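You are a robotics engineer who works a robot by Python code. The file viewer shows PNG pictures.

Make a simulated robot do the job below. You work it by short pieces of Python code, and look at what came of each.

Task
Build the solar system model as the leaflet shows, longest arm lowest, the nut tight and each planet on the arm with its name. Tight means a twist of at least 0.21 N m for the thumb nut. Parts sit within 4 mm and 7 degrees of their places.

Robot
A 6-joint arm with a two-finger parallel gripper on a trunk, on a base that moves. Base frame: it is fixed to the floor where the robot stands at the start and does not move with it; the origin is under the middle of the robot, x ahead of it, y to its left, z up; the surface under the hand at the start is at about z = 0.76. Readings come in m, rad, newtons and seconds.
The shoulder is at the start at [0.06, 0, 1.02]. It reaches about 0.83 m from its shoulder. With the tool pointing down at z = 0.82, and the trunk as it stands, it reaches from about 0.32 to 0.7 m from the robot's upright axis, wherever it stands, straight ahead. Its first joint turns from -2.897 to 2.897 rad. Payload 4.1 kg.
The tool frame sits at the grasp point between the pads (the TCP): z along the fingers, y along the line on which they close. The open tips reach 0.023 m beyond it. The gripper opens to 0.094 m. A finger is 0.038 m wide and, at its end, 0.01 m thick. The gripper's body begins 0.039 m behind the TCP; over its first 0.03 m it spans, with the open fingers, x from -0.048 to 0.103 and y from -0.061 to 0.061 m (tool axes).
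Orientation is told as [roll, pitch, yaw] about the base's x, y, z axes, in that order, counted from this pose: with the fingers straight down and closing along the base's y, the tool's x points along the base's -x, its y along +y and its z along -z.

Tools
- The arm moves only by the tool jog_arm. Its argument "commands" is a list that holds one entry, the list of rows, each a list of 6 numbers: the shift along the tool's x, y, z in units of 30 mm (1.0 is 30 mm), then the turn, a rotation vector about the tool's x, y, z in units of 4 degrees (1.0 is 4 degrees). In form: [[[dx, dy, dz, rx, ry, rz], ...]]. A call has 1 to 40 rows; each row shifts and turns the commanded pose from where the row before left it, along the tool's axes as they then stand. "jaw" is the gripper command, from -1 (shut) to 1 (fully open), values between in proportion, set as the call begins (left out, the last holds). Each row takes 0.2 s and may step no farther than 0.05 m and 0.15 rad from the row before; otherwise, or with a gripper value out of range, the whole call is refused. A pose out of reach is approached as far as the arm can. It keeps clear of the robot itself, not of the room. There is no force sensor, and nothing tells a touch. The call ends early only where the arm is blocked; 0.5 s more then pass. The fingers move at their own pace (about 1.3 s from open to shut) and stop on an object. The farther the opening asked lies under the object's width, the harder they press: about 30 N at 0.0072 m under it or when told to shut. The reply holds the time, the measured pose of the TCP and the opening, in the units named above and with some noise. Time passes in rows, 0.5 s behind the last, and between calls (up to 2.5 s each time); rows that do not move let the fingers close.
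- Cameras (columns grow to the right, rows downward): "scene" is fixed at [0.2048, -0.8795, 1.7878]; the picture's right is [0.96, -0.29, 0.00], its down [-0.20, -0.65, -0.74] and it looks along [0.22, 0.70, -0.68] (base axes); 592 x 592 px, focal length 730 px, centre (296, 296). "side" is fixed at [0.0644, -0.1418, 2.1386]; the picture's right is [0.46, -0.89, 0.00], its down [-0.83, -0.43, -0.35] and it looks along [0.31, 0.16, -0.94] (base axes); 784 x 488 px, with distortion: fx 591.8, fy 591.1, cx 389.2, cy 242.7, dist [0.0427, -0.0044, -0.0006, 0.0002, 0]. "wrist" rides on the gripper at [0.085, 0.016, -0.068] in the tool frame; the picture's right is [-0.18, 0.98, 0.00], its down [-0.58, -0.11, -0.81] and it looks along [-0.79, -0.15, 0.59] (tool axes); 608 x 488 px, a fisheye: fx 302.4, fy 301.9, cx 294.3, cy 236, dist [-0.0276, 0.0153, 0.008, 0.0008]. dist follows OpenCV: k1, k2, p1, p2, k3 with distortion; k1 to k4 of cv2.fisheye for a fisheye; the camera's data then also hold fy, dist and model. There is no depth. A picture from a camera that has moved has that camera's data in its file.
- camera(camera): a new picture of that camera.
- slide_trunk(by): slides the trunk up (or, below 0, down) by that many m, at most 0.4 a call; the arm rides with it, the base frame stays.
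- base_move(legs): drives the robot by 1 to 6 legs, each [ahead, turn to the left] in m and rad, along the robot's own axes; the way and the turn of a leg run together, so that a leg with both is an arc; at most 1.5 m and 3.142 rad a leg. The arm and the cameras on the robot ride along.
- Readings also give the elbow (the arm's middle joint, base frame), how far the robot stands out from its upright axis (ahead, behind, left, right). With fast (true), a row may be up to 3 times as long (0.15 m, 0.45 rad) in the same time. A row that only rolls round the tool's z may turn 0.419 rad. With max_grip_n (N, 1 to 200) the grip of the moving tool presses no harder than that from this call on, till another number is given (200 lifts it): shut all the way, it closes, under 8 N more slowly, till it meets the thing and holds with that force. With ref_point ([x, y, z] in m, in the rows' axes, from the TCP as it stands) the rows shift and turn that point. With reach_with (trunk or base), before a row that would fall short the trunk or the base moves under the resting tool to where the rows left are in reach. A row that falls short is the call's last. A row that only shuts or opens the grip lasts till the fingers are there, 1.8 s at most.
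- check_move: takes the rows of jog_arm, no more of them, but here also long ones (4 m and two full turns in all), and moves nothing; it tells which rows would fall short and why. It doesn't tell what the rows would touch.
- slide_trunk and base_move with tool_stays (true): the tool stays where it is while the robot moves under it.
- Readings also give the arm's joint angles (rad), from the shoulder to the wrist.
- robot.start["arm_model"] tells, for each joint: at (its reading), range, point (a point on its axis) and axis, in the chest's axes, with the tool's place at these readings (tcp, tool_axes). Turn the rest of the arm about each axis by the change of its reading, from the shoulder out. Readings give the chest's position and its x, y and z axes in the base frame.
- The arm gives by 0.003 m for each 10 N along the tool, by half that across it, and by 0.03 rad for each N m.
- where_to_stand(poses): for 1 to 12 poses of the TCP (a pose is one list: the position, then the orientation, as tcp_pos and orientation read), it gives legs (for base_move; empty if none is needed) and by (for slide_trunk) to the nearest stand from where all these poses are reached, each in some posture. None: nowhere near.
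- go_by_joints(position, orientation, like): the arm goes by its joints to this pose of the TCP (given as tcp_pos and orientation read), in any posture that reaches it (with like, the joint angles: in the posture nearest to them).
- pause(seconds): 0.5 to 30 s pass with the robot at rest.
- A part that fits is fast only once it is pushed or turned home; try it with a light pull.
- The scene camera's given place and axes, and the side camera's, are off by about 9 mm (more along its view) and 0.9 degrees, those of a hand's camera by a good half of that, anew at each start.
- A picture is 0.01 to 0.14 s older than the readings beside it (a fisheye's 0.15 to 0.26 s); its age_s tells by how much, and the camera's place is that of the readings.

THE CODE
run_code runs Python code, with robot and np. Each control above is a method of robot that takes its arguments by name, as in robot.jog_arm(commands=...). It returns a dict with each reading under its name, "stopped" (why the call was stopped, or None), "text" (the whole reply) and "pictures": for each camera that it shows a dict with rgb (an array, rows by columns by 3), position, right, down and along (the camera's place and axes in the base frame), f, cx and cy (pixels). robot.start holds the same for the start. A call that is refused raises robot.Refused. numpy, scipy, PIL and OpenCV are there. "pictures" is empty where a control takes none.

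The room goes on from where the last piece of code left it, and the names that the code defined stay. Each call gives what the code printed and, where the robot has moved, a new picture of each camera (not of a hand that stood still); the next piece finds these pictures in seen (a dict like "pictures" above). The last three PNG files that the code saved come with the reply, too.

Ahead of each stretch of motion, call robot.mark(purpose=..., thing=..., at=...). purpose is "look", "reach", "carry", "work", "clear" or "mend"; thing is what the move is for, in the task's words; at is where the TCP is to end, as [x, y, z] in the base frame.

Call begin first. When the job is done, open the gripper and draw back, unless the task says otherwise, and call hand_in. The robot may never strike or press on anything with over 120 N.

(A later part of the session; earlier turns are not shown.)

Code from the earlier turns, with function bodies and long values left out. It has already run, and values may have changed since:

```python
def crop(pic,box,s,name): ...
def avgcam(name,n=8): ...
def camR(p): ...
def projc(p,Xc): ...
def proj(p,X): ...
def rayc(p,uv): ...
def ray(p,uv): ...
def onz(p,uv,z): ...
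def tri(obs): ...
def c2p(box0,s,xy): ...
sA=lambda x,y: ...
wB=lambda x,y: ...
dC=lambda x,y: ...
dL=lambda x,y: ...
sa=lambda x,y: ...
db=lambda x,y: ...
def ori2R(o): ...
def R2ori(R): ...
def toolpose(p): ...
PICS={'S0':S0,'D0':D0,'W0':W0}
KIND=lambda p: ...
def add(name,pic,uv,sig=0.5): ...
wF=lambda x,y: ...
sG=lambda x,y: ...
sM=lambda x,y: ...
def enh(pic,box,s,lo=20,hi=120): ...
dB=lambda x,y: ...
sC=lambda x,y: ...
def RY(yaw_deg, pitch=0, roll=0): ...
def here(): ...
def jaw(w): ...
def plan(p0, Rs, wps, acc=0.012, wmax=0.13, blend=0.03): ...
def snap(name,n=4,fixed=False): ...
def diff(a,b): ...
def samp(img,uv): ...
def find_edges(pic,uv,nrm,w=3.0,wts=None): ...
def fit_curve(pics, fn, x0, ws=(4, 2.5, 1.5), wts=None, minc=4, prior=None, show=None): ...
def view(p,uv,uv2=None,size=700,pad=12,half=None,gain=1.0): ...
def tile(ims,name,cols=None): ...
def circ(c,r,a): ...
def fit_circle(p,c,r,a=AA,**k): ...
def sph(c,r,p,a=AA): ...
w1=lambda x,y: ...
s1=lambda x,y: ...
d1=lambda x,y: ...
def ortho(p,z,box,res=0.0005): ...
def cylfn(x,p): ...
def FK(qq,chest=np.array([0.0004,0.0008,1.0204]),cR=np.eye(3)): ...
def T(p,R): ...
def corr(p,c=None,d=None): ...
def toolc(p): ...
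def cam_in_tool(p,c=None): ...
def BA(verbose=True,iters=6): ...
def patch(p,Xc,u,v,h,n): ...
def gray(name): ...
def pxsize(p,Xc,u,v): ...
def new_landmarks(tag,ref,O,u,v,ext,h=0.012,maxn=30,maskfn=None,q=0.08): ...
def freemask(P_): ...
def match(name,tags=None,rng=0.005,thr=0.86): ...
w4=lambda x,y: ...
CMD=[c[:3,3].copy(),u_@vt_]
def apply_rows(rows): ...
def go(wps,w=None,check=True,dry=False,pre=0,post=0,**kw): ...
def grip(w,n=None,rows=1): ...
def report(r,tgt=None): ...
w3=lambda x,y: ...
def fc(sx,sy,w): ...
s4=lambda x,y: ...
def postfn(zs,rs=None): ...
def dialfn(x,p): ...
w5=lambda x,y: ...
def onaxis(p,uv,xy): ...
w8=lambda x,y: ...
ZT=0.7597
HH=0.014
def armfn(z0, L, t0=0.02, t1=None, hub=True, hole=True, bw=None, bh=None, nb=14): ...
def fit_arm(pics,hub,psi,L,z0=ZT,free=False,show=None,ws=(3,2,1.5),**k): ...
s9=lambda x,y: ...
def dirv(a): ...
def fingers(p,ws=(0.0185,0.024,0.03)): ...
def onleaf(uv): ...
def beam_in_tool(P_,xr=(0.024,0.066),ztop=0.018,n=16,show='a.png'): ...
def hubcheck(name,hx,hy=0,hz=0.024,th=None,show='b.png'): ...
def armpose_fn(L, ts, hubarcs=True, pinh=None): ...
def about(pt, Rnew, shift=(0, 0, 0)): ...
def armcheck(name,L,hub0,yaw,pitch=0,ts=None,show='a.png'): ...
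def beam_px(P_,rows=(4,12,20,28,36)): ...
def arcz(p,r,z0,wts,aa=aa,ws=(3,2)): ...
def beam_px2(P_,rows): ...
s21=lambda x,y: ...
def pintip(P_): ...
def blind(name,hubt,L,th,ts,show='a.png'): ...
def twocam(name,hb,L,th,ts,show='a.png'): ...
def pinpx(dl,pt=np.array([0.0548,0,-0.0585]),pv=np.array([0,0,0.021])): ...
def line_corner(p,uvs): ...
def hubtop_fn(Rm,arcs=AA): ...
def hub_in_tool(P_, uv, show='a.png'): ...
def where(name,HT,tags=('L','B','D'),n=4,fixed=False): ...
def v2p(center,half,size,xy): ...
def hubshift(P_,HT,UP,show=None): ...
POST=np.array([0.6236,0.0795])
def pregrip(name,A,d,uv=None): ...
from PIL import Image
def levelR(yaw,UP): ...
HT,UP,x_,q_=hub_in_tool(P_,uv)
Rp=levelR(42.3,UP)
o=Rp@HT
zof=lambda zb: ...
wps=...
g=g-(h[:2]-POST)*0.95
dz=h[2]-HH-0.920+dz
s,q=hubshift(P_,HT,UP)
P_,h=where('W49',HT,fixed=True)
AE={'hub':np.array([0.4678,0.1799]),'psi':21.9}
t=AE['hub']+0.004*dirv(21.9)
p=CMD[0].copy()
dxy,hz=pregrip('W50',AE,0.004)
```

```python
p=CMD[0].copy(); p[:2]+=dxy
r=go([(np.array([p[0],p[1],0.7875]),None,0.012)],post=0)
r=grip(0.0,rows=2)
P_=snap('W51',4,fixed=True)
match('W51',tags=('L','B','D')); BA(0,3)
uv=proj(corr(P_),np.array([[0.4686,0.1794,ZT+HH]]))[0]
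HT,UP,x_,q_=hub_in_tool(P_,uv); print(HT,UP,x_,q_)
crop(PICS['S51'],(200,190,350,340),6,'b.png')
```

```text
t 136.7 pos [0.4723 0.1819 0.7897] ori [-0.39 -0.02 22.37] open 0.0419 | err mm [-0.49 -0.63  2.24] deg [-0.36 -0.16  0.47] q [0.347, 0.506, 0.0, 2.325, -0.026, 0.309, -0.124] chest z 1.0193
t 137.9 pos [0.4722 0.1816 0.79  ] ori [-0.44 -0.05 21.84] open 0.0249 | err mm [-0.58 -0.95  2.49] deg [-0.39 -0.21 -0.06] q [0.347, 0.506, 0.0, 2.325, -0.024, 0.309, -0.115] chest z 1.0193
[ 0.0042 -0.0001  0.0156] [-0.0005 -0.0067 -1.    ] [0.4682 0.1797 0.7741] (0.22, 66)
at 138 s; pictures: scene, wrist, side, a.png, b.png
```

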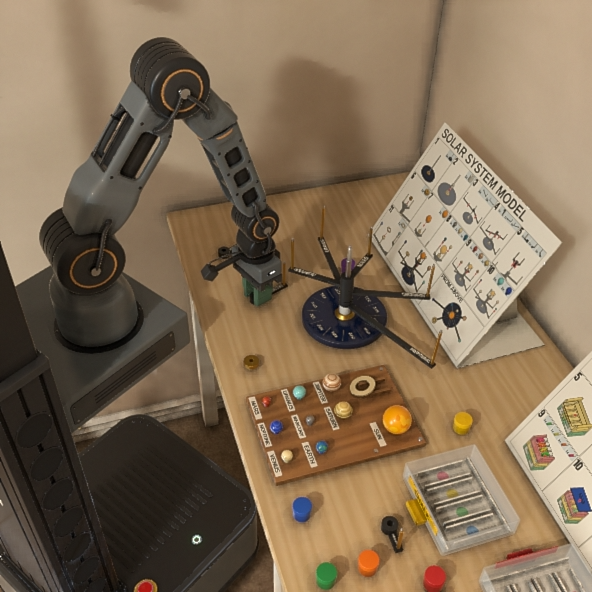

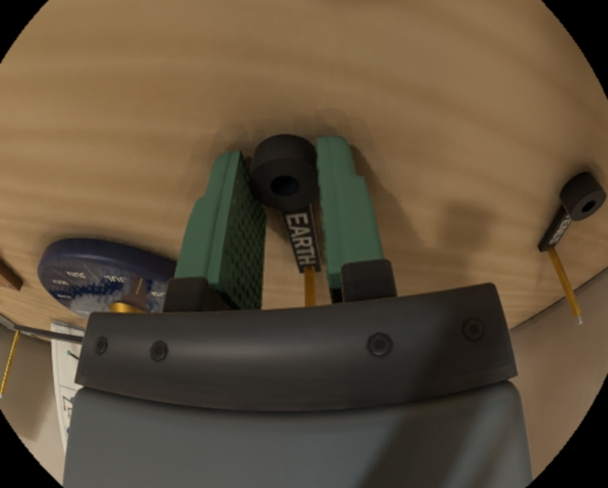

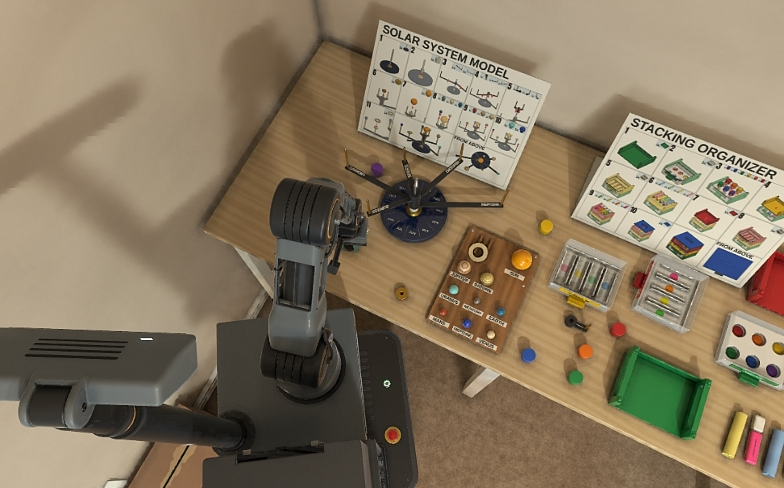

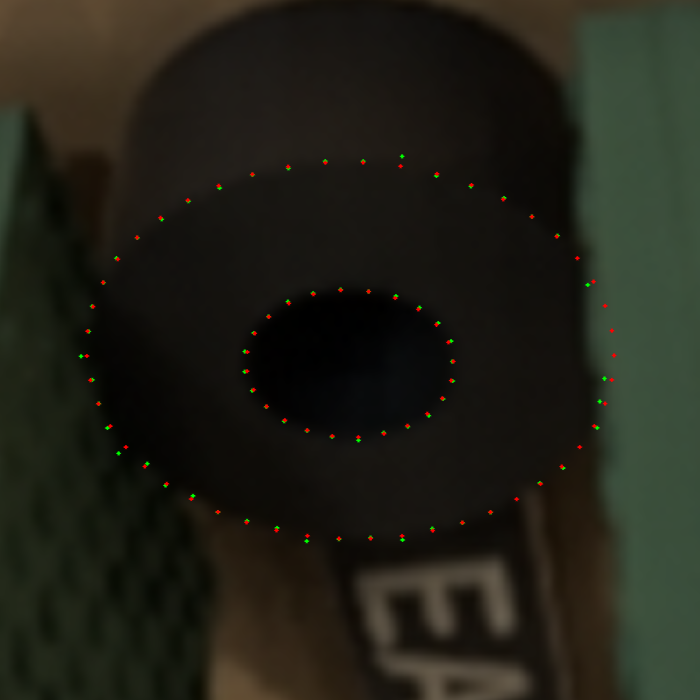

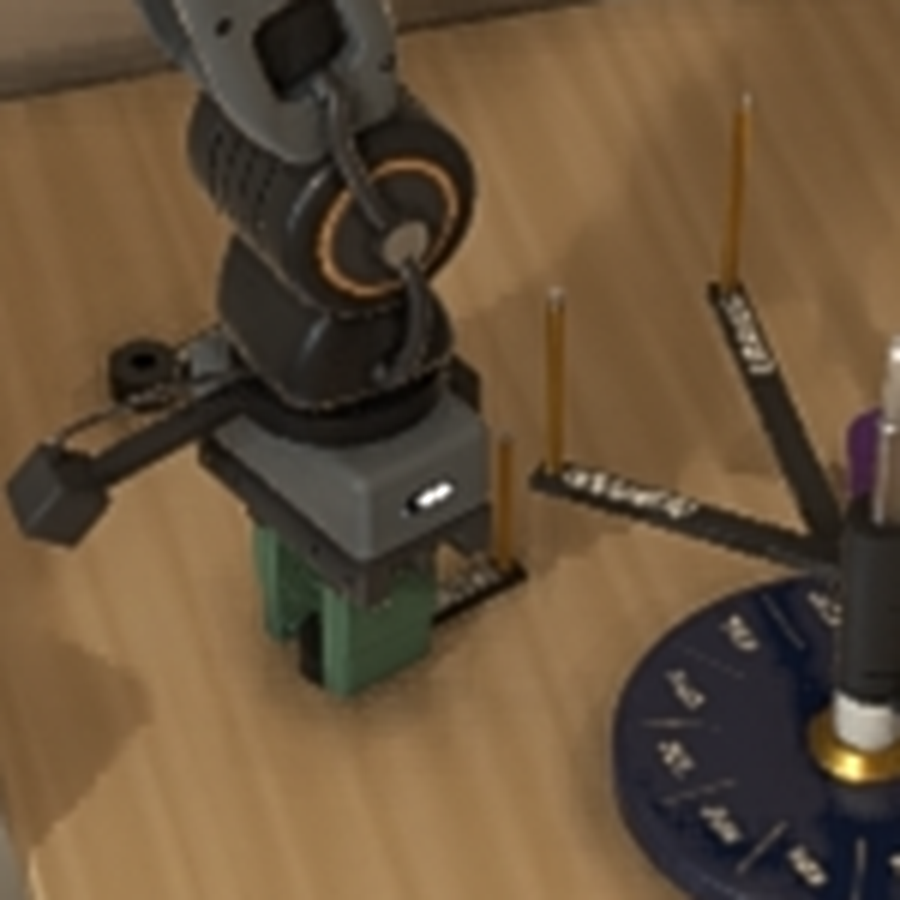

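```python
Rp=levelR(-116,UP); o=Rp@HT; g=POST-o[:2]; zof=lambda zb: zb+HH-o[2]
robot.mark(purpose='carry',thing="Earth's arm",at=[float(g[0]),float(g[1]),0.912])
p=CMD[0].copy()
wps=[(np.array([p[0],p[1],0.997]),None,0.04,0.035),(np.array([g[0],g[1],zof(0.967)]),Rp,0.04,0.010),(np.array([g[0],g[1],zof(0.953)-0.001]),Rp,0.01)]
r=go(wps,post=2)
P_,h=where('W52',HT,fixed=True)
s,q=hubshift(P_,HT,UP,show='b.png'); print(s,q)
crop(P_,(180,60,400,320),4,'a.png')
```

```text
t 144.1 pos [0.6219 0.0756 0.9834] ori [   0.03    0.13 -115.98] open 0.0249 | err mm [-0.04 -0.01  1.78] deg [-0.04 -0.44  0.02] q [0.656, 0.387, 0.0, 1.7, 0.003, 1.052, 1.957] chest z 1.0193
4 tool [0.6219 0.0755 0.9829] [   0.01    0.13 -116.03] pt [0.6237 0.0793 0.9673] off post mm [ 0.12 -0.18]
[ 0.11  0.09 -0.12] (0.19, 41)
at 144 s; pictures: scene, wrist, side, b.png, a.png
```

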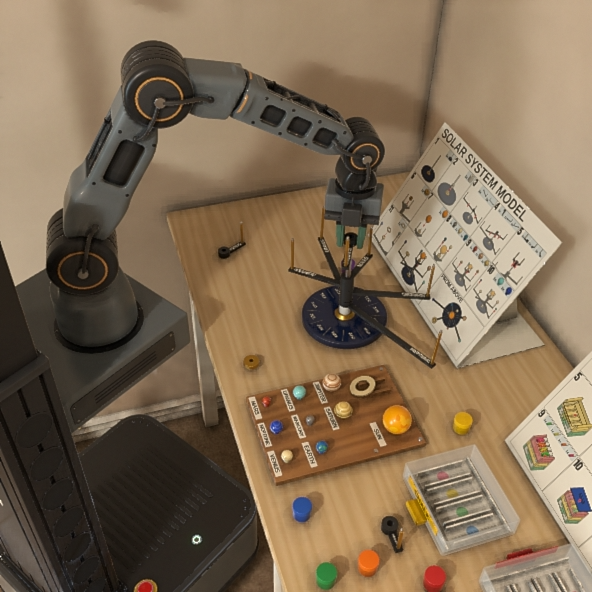

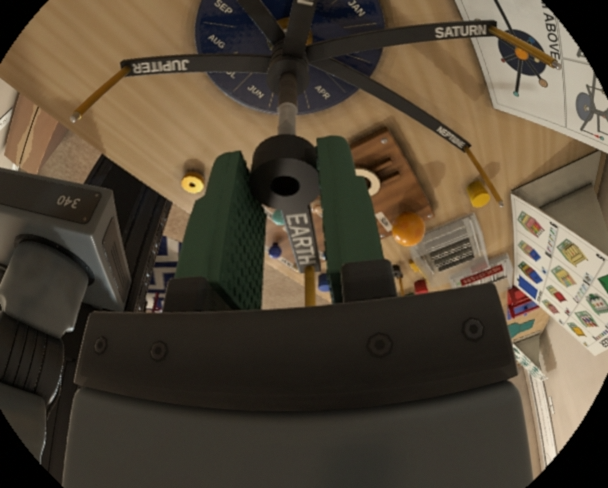

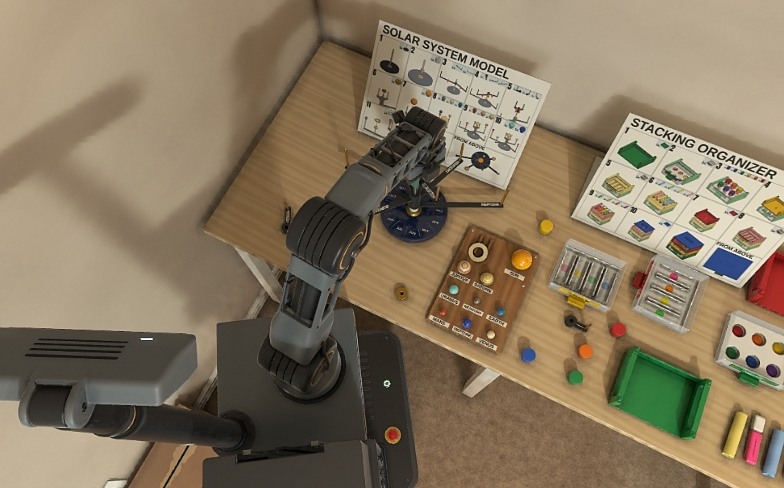

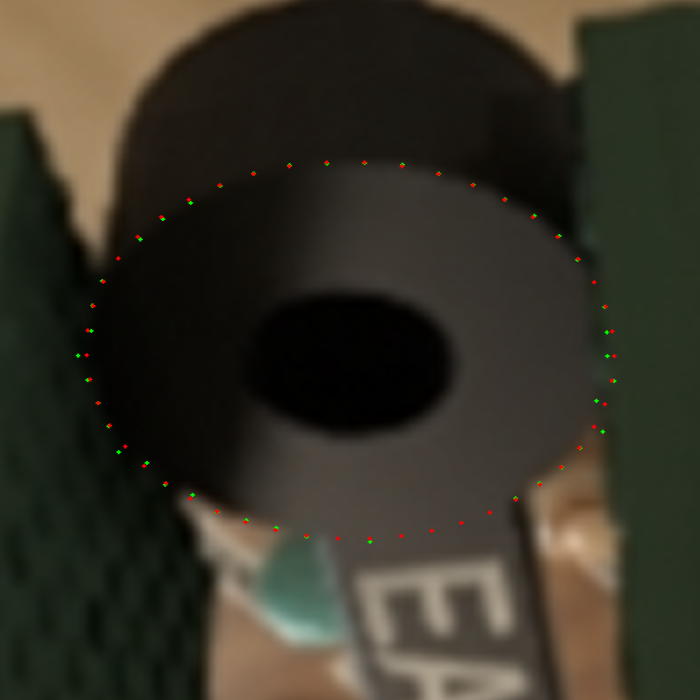

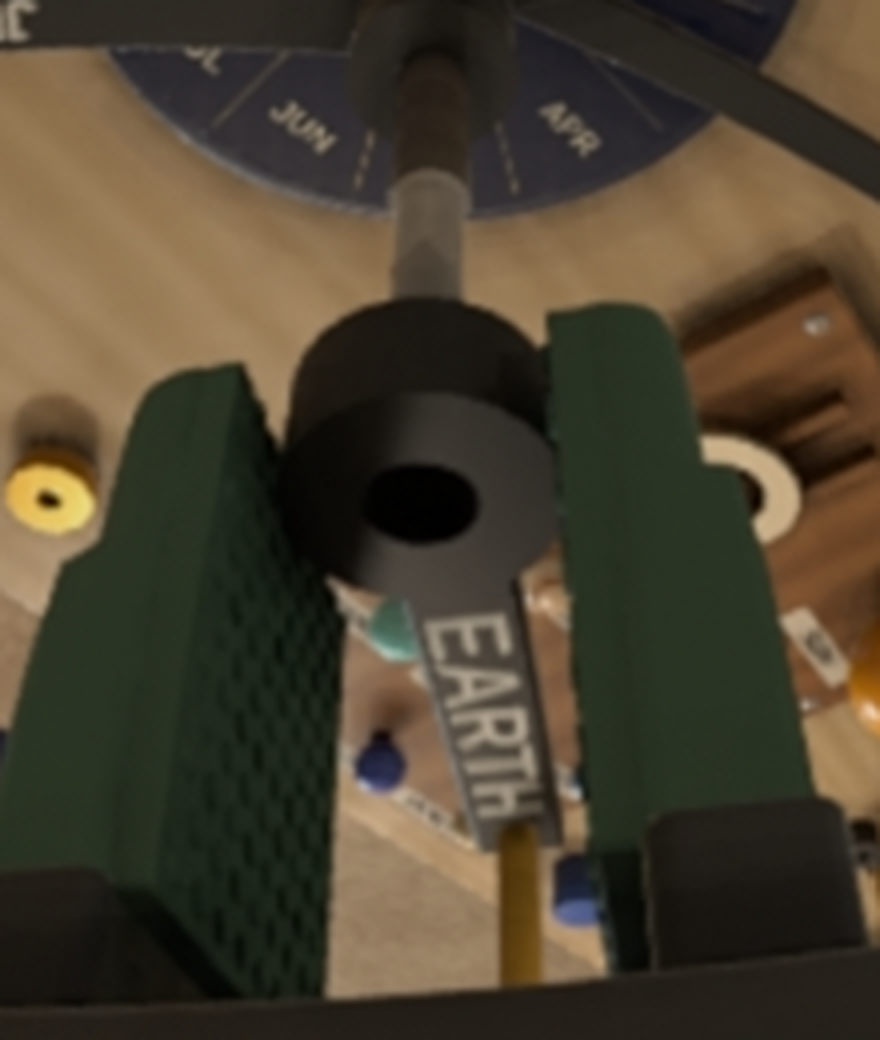

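```python
g=g-(h[:2]-POST)*0.5
dz=h[2]-HH-0.953+0.001
r=go([(np.array([g[0],g[1],zof(0.920)-dz]),Rp,0.008)],post=2)
P_,h=where('W53',HT,fixed=True)
print(hubshift(P_,HT,UP))
crop(P_,(180,60,400,320),4,'a.png')
```

```text
t 145.5 pos [0.6205 0.0755 0.9501] ori [  -0.1     0.15 -116.  ] open 0.0249 | err mm [-1.35 -0.2   1.81] deg [ 0.03 -0.33 -0.  ] q [0.658, 0.436, 0.0, 1.738, 0.003, 0.967, 1.953] chest z 1.0193
3 tool [0.6216 0.0749 0.9497] [   0.1     0.15 -115.94] pt [0.6234 0.0788 0.9341] off post mm [-0.2 -0.7]
(array([-0.17,  0.03,  0.2 ]), (0.26, 44))
at 146 s; pictures: scene, wrist, side, a.png
```

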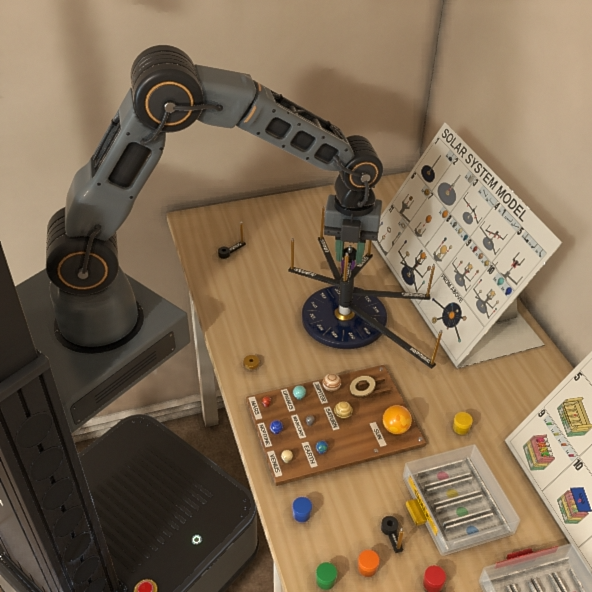

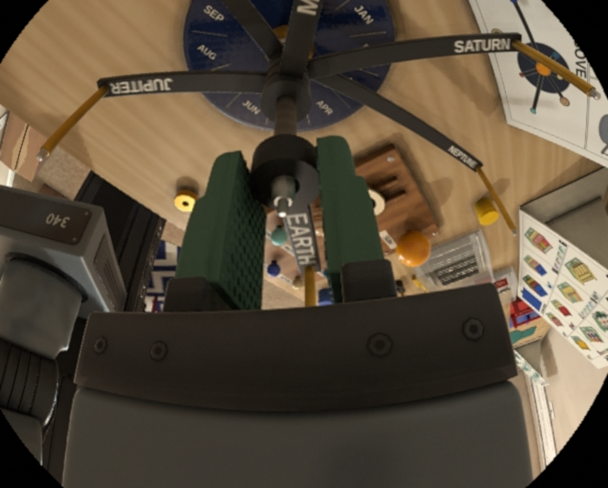

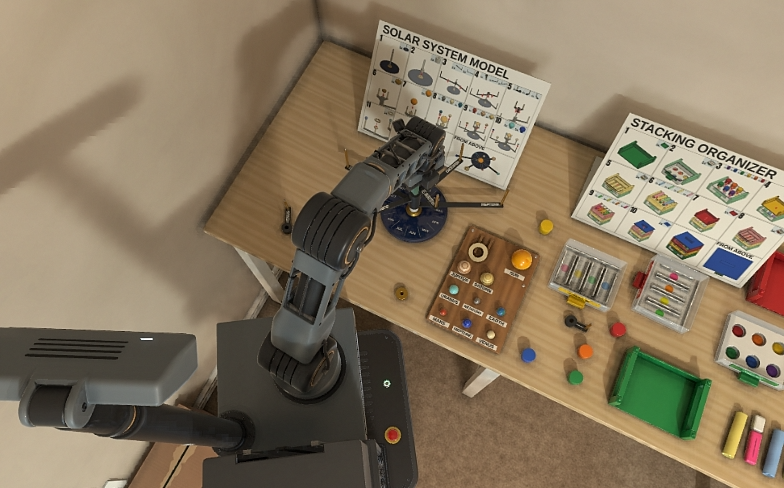

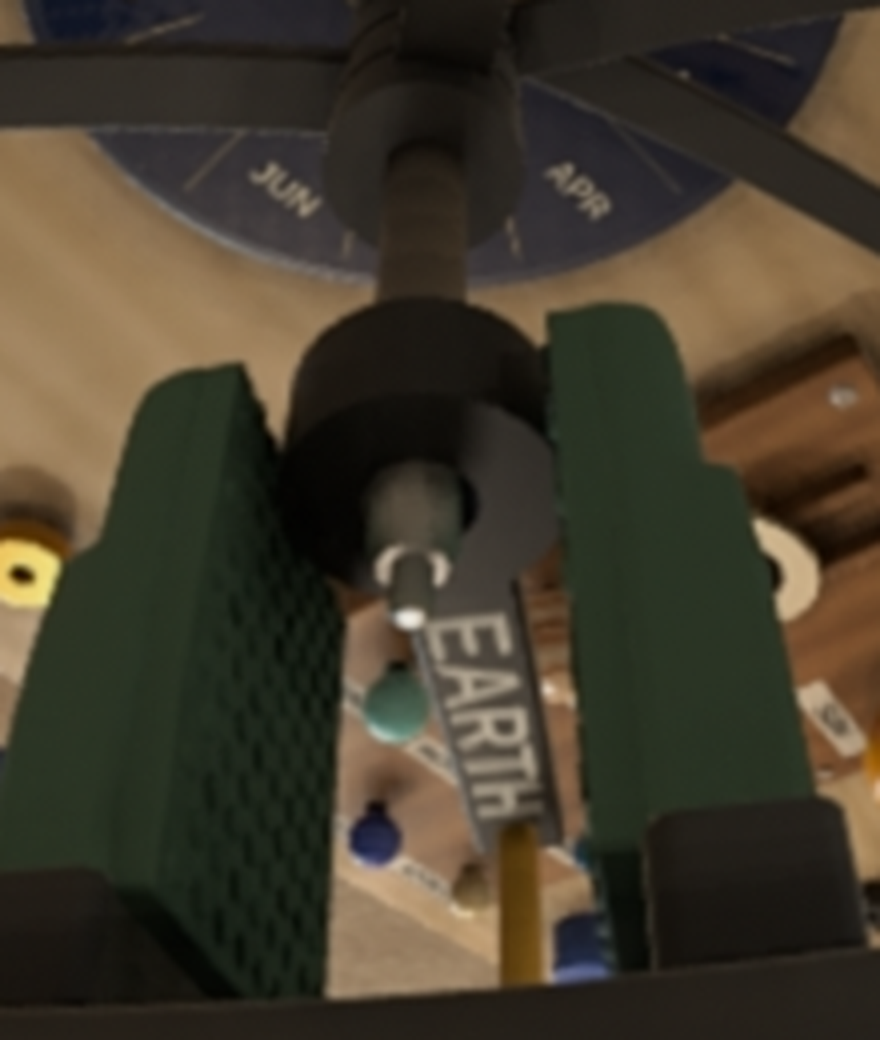

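```python
g=g+np.array([0.0001,0.0007])
dz=h[2]-HH-0.920+dz
r=go([(np.array([g[0],g[1],zof(0.917)-dz]),Rp,0.003,0.001),(np.array([g[0],g[1],zof(0.902)-dz]),Rp,0.004)],post=1)
P_,h=where('W54',HT,fixed=False)
s,q=hubshift(P_,HT,UP); print(s,q)
crop(P_,(180,60,400,320),4,'a.png')
assert np.abs(s).max()<0.8 and abs(h[2]-HH-0.902)<0.002
r=go([(np.array([g[0],g[1],0.912-dz]),Rp,0.008)],post=1)
P_,h=where('W55',HT,fixed=True)
print(hubshift(P_,HT,UP))
crop(P_,(180,60,400,340),4,'b.png')
```

```text
t 147.0 pos [0.6214 0.0753 0.9327] ori [  -0.2    -0.04 -115.95] open 0.0249 | err mm [-0.58 -1.1   2.55] deg [-0.1  -0.16  0.05] q [0.654, 0.463, 0.0, 1.752, -0.002, 0.929, 1.96] chest z 1.0193
2 tool [0.6215 0.0753 0.9335] [  -0.05   -0.06 -115.96] pt [0.6232 0.0792 0.9179] off post mm [-0.37 -0.33]
[-0.17  0.03  0.19] (0.26, 43)
t 148.2 pos [0.6204 0.076  0.913 ] ori [  -0.08   -0.07 -115.99] open 0.0249 | err mm [-1.52 -0.44  2.47] deg [-0.17 -0.25  0.01] q [0.654, 0.496, 0.0, 1.768, -0.002, 0.881, 1.96] chest z 1.0193
2 tool [0.6211 0.0757 0.9133] [   0.06   -0.07 -115.96] pt [0.6228 0.0795 0.8977] off post mm [-0.77  0.03]
(array([-0.6 , -0.09,  0.76]), (0.29, 41))
at 148 s; pictures: scene, wrist, side, a.png, b.png
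```

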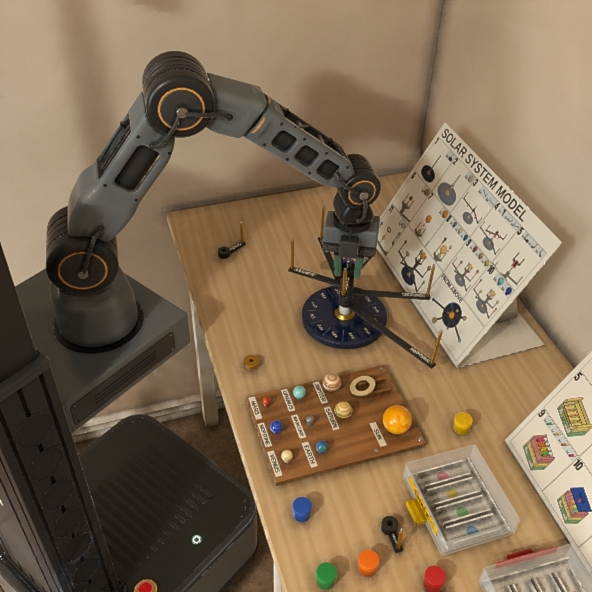

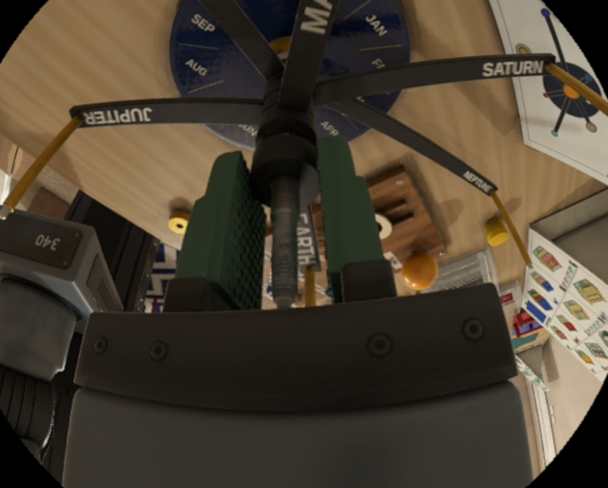

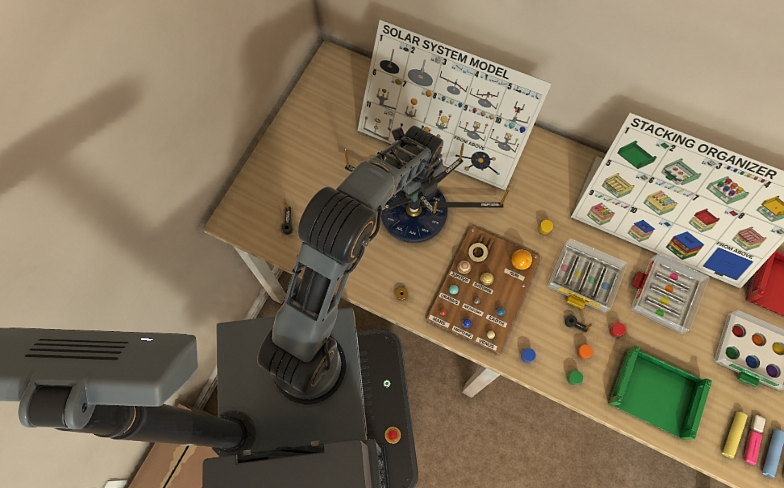

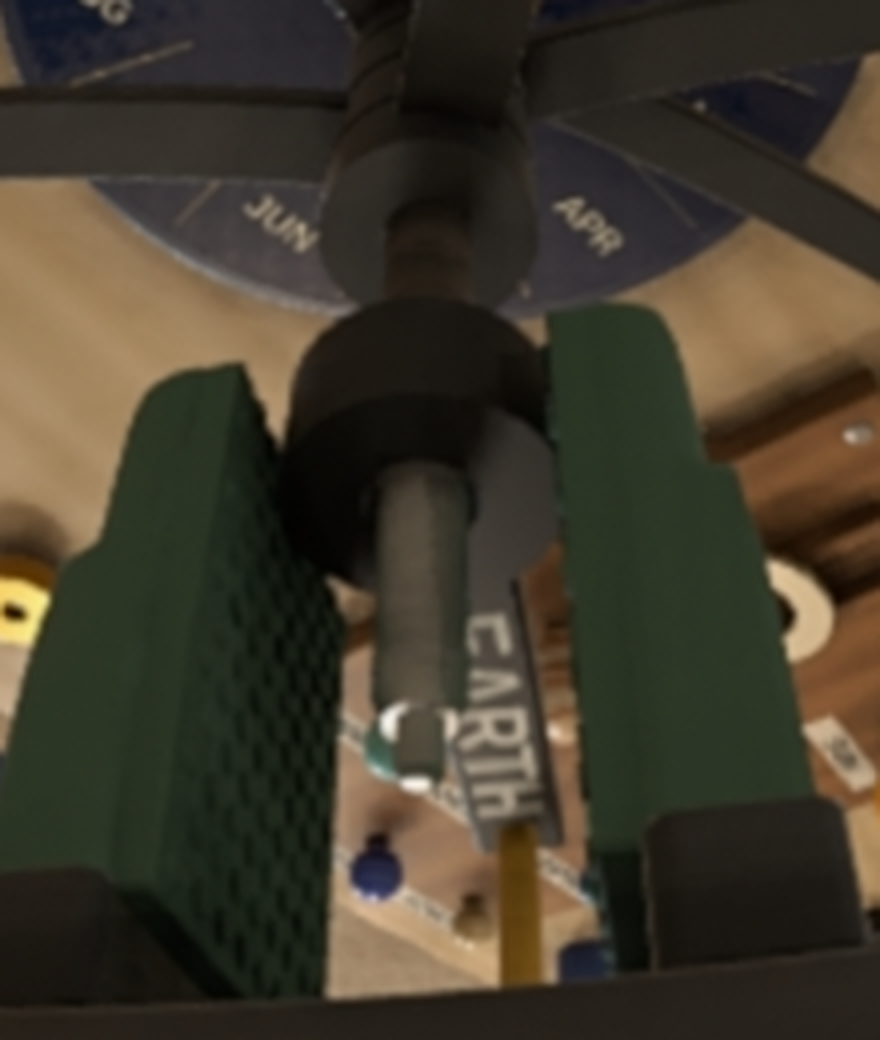

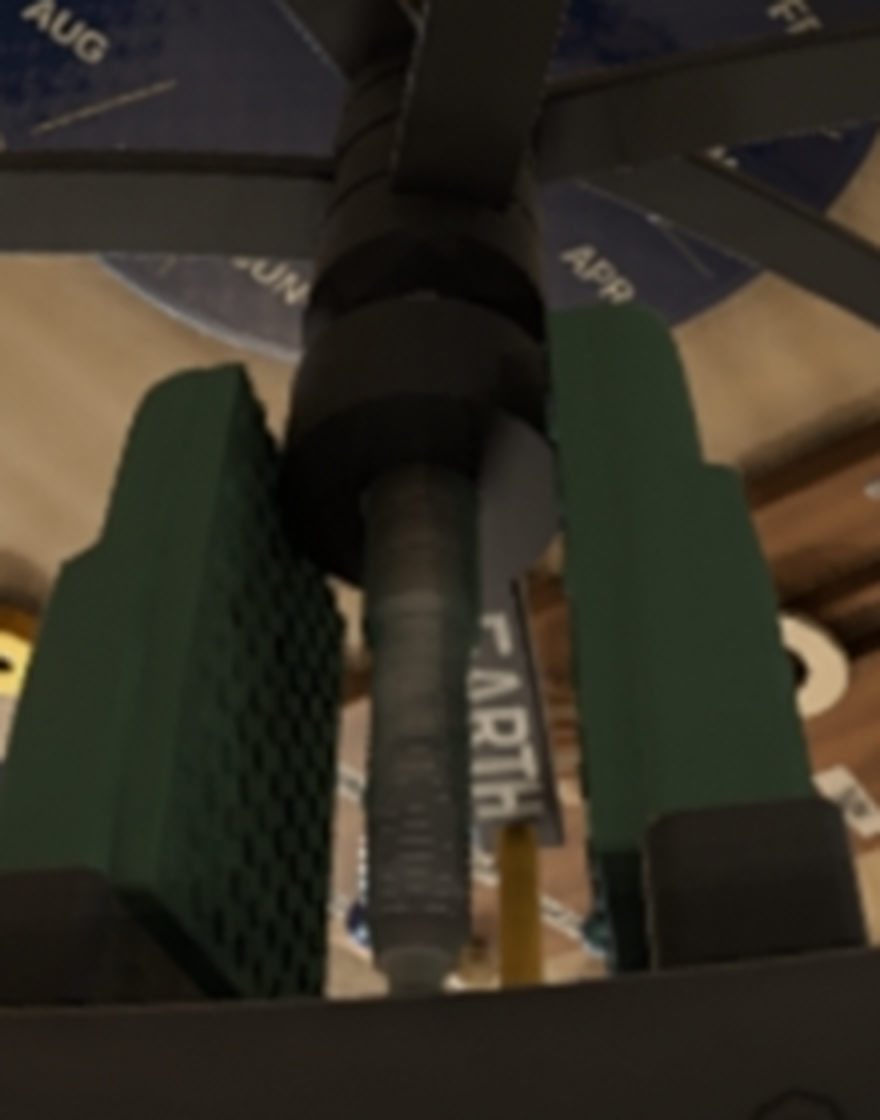

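```python
AV={'hub':np.array([0.4377,0.3401]),'psi':29.8-17}
t=AV['hub']+0.0*dirv(12.8)
p=CMD[0].copy()
robot.mark(purpose='clear',thing="Earth's arm",at=[float(p[0]),float(p[1]),0.978])
r=go([(np.array([p[0]+0.001,p[1],0.978]),RY(-116),0.035)],w=0.042,pre=3)
snap('W56',2,fixed=True)
crop(PICS['S56'],(280,200,420,340),6,'c.png')
robot.mark(purpose='reach',thing="Venus' arm",at=[float(t[0]),float(t[1]),0.789])
r=go([(np.array([0.50,0.25,0.975]),RY(-35),0.048,0.08),(np.array([t[0],t[1],0.87]),RY(12.8),0.048,0.04),(np.array([t[0],t[1],0.822]),None,0.03)],post=2)
snap('W57',4,fixed=True)
dxy,hz=pregrip('W57',AV,0.0)
Image.fromarray(PICS['W57']['rgb']).resize((1216,976),Image.LANCZOS).save('a.png')
crop(PICS['S57'],(280,200,420,340),6,'c.png')
```

```text
t 150.7 pos [0.6223 0.0761 0.9805] ori [   0.45    0.04 -116.02] open 0.0419 | err mm [-0.62 -0.28  2.51] deg [-0.16 -0.43 -0.02] q [0.651, 0.391, 0.0, 1.707, -0.003, 1.037, 1.963] chest z 1.0193
t 155.6 pos [0.437  0.3399 0.8218] ori [-0.18 -0.11 12.88] open 0.0419 | err mm [-0.7  -0.23 -0.19] deg [-0.15 -0.14  0.08] q [-0.115, 0.473, 0.0, 2.19, -0.01, 0.478, 0.489] chest z 1.0193
0 tool [0.437  0.3399 0.8218] [-0.18 -0.11 12.88] hub [0.4385 0.3401 0.7731] (0.16, 68) move mm [1.47 0.19] tips over table 39.7
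at 156 s; pictures: scene, wrist, side, b.png, a.png, c.png
```

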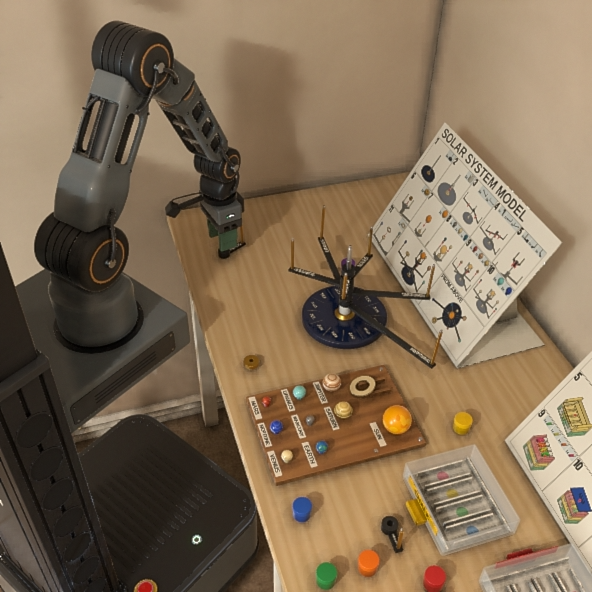

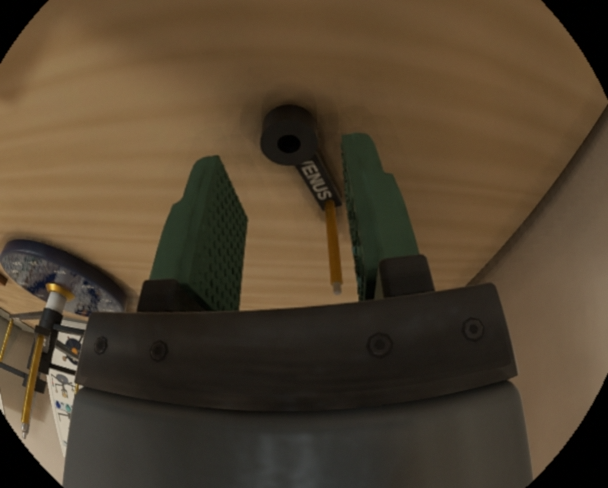

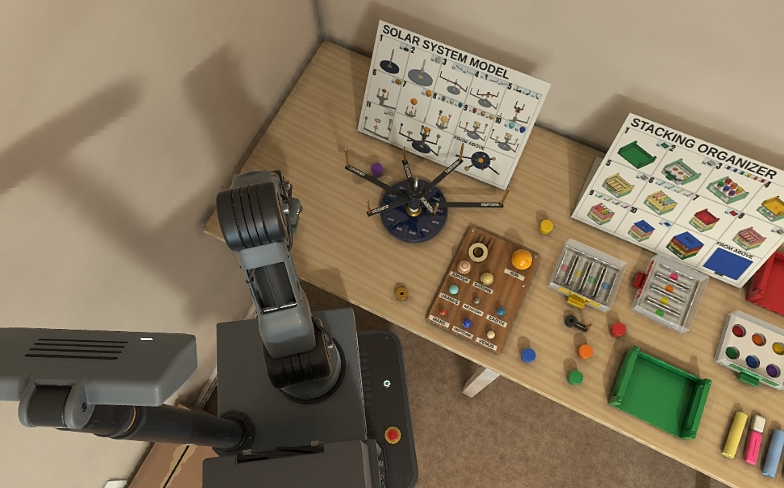

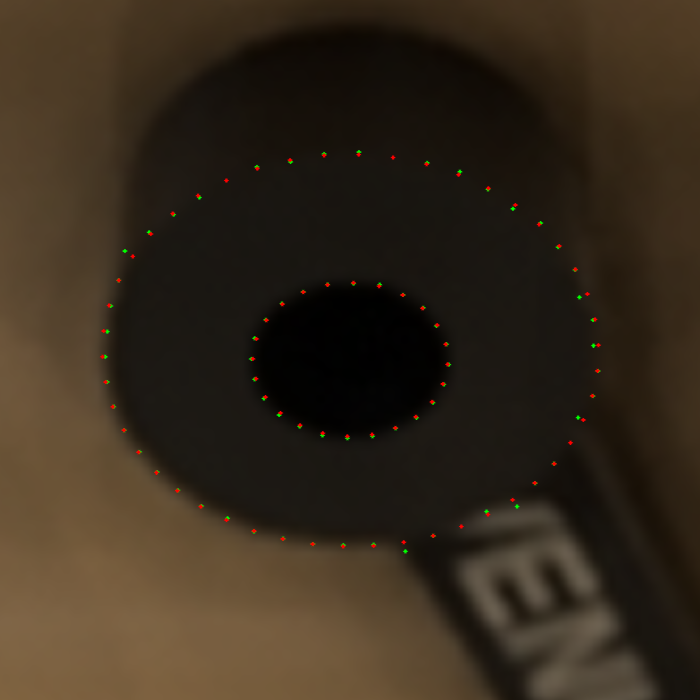

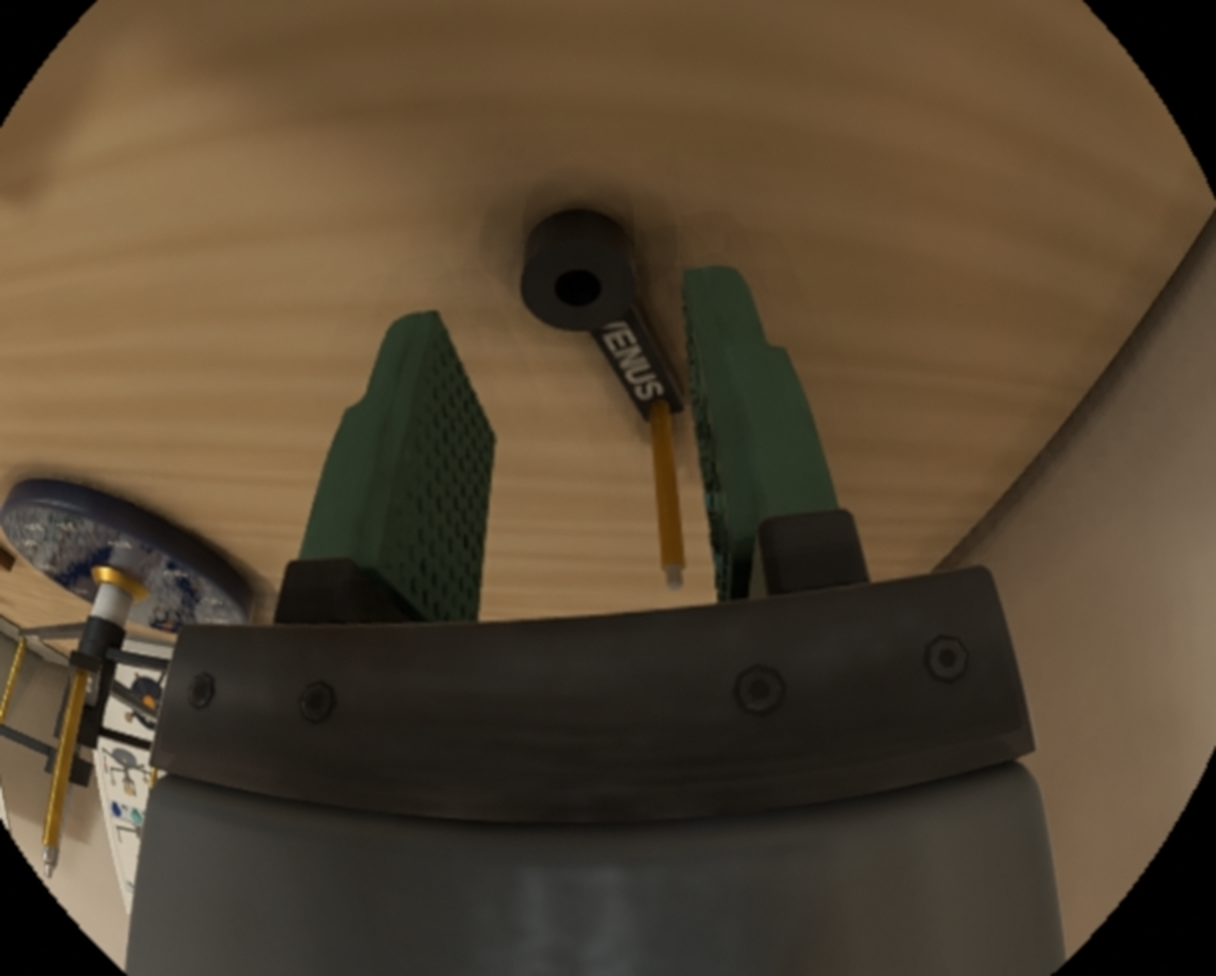

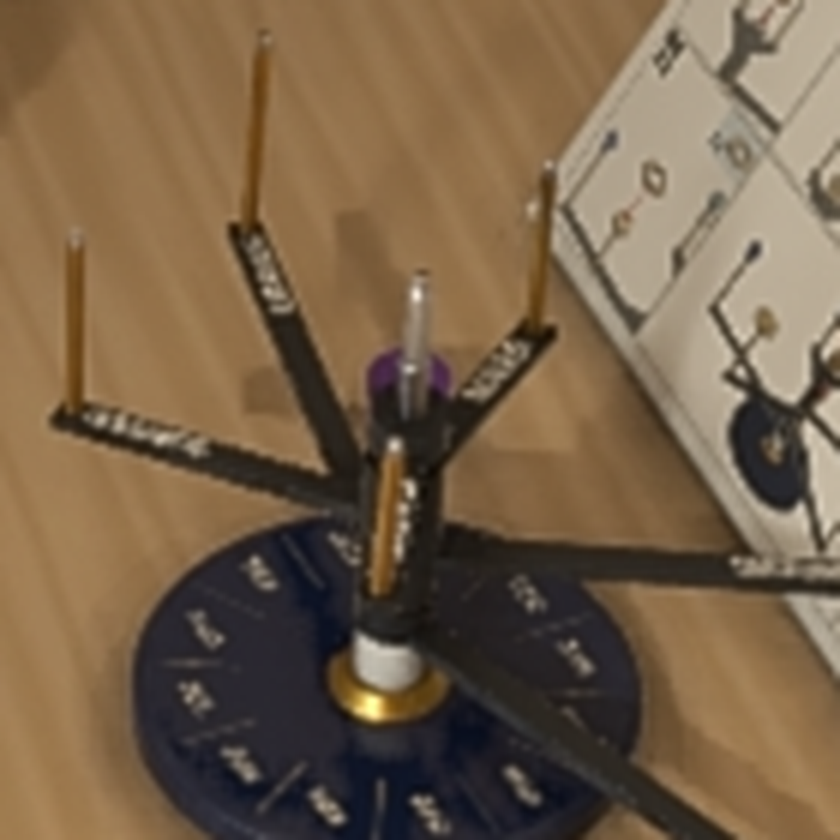

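```python
p=CMD[0].copy(); p[:2]+=dxy
r=go([(np.array([p[0],p[1],0.7875]),None,0.012)],post=0)
r=grip(0.0,rows=2)
P_=snap('W58',4,fixed=True)
uv=proj(corr(P_),np.array([[0.4385,0.3401,ZT+HH]]))[0]
HT,UP,x_,q_=hub_in_tool(P_,uv); print(HT,UP,x_,q_)
crop(PICS['W57'],(0,270,100,450),6,'b.png')
```

```text
t 156.8 pos [0.4378 0.339  0.7884] ori [-0.18 -0.15 12.77] open 0.0419 | err mm [-1.41 -1.28  0.87] deg [-0.14 -0.19 -0.03] q [-0.112, 0.578, 0.0, 2.171, -0.012, 0.393, 0.487] chest z 1.0193
t 158.0 pos [0.4378 0.3391 0.7884] ori [-0.17 -0.2  12.76] open 0.0242 | err mm [-1.36 -1.16  0.94] deg [-0.13 -0.23 -0.04] q [-0.112, 0.578, 0.0, 2.171, -0.012, 0.391, 0.489] chest z 1.0193
[0.0004 0.0001 0.014 ] [-0.0034 -0.003  -1.    ] [0.4374 0.3391 0.7744] (0.29, 60)
at 158 s; pictures: scene, wrist, side, a.png, b.png
```

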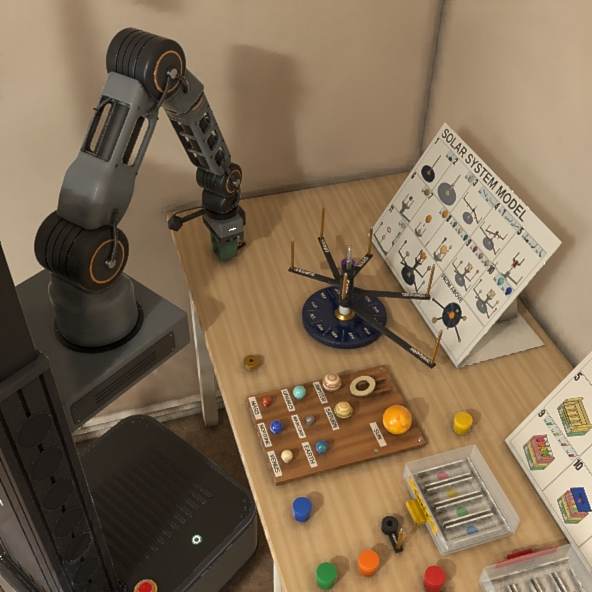

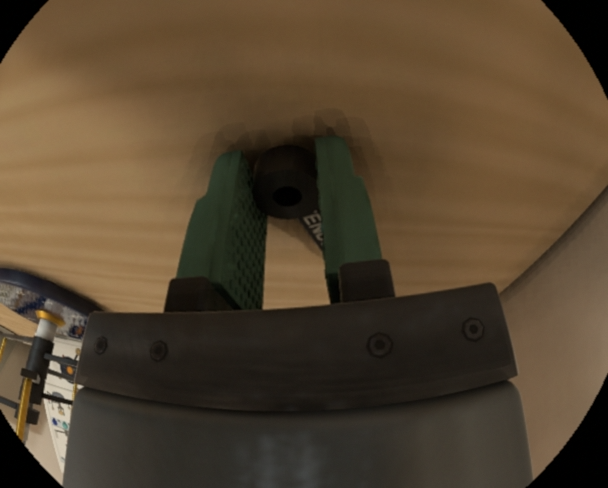

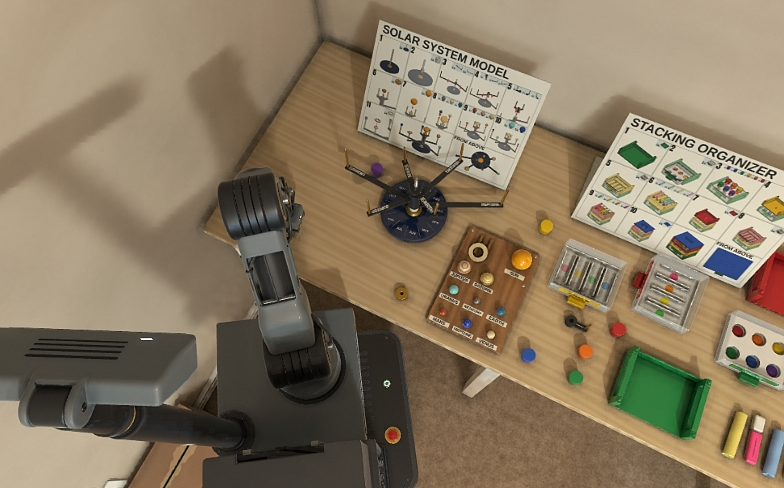

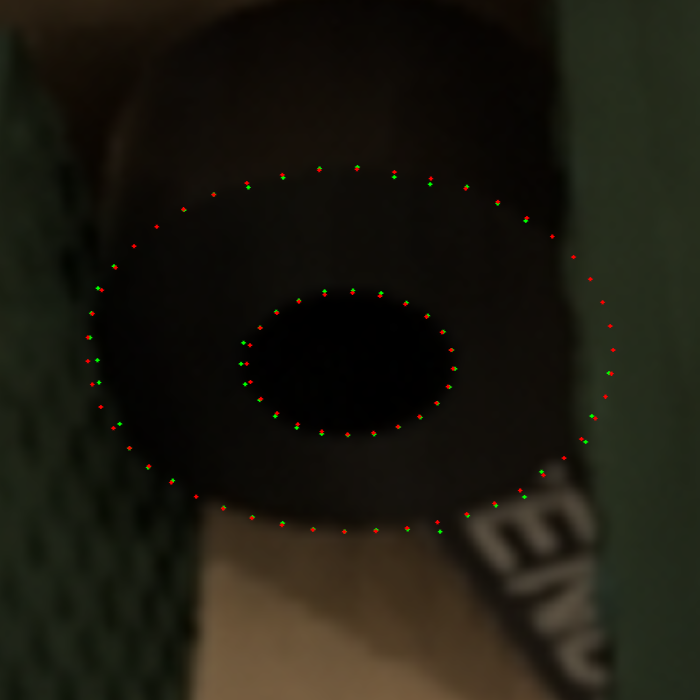

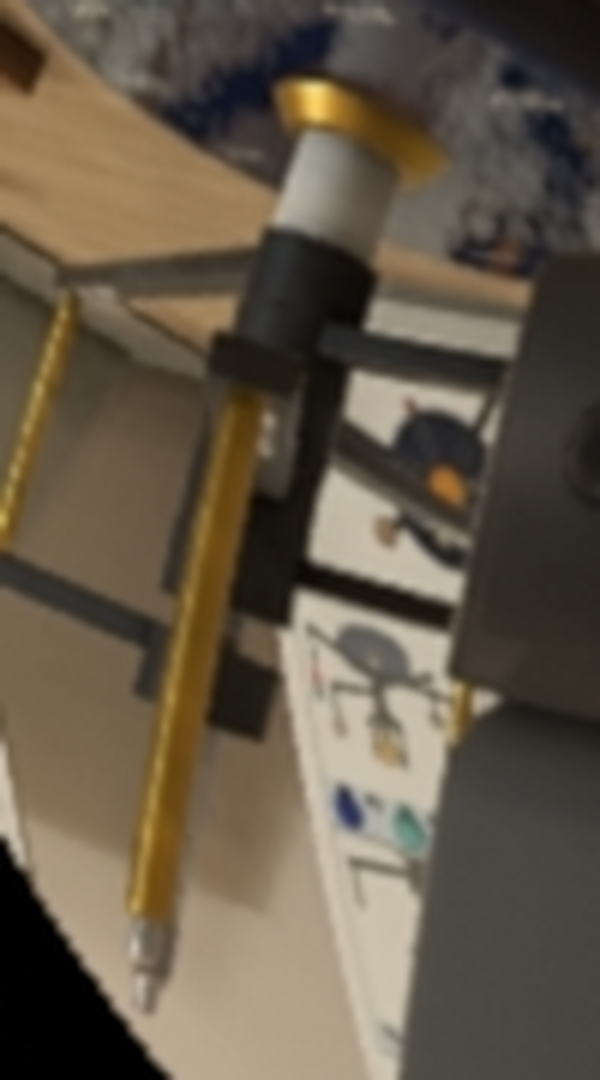

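```python
Rp=levelR(164,UP); o=Rp@HT; g=POST-o[:2]; zof=lambda zb: zb+HH-o[2]
robot.mark(purpose='carry',thing="Venus' arm",at=[float(g[0]),float(g[1]),float(zof(0.886))])
p=CMD[0].copy()
wps=[(np.array([p[0],p[1],0.85]),None,0.035,0.03),(np.array([0.48,0.27,0.995]),RY(75),0.045,0.06),(np.array([g[0],g[1],zof(0.968)]),Rp,0.04,0.010),(np.array([g[0],g[1],zof(0.953)-0.001]),Rp,0.01)]
r=go(wps,post=2)
P_,h=where('W59',HT,fixed=True)
s,q=hubshift(P_,HT,UP,show='b.png'); print(s,q)
assert np.abs(s).max()<1.2 and np.linalg.norm(h[:2]-POST)<0.004
g=g-(h[:2]-POST)*0.6
dz=h[2]-HH-0.953+0.001
r=go([(np.array([g[0],g[1],zof(0.948)-dz]),Rp,0.004,0.002),(np.array([g[0],g[1],zof(0.920)-dz]),Rp,0.008)],post=2)
P_,h=where('W60',HT,fixed=True)
print(hubshift(P_,HT,UP))
crop(P_,(180,60,400,320),4,'a.png')
```

```text
t 164.0 pos [0.6241 0.0791 0.9837] ori [ -0.12   0.04 163.87] open 0.0242 | err mm [ 0.83 -0.53  3.66] deg [-0.12 -0.21 -0.13] q [0.648, 0.393, 0.0, 1.693, 0.003, 1.056, -2.918] chest z 1.0193
9 tool [0.6238 0.0789 0.9835] [ -0.15   0.01 163.88] pt [0.6242 0.0788 0.9695] off post mm [ 0.59 -0.72]
[-0.21  0.06  0.17] (0.26, 38)
t 165.7 pos [0.6235 0.0799 0.9466] ori [ -0.15   0.05 163.76] open 0.0242 | err mm [ 0.59 -0.18  2.03] deg [-0.09 -0.23 -0.24] q [0.646, 0.443, 0.0, 1.738, 0.003, 0.96, -2.918] chest z 1.0193
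9 tool [0.6232 0.0795 0.9467] [ -0.09   0.04 163.86] pt [0.6237 0.0794 0.9327] off post mm [ 0.06 -0.14]
(array([-0.42,  0.1 ,  0.33]), (0.2, 36))
at 166 s; pictures: scene, wrist, side, b.png, a.png
```

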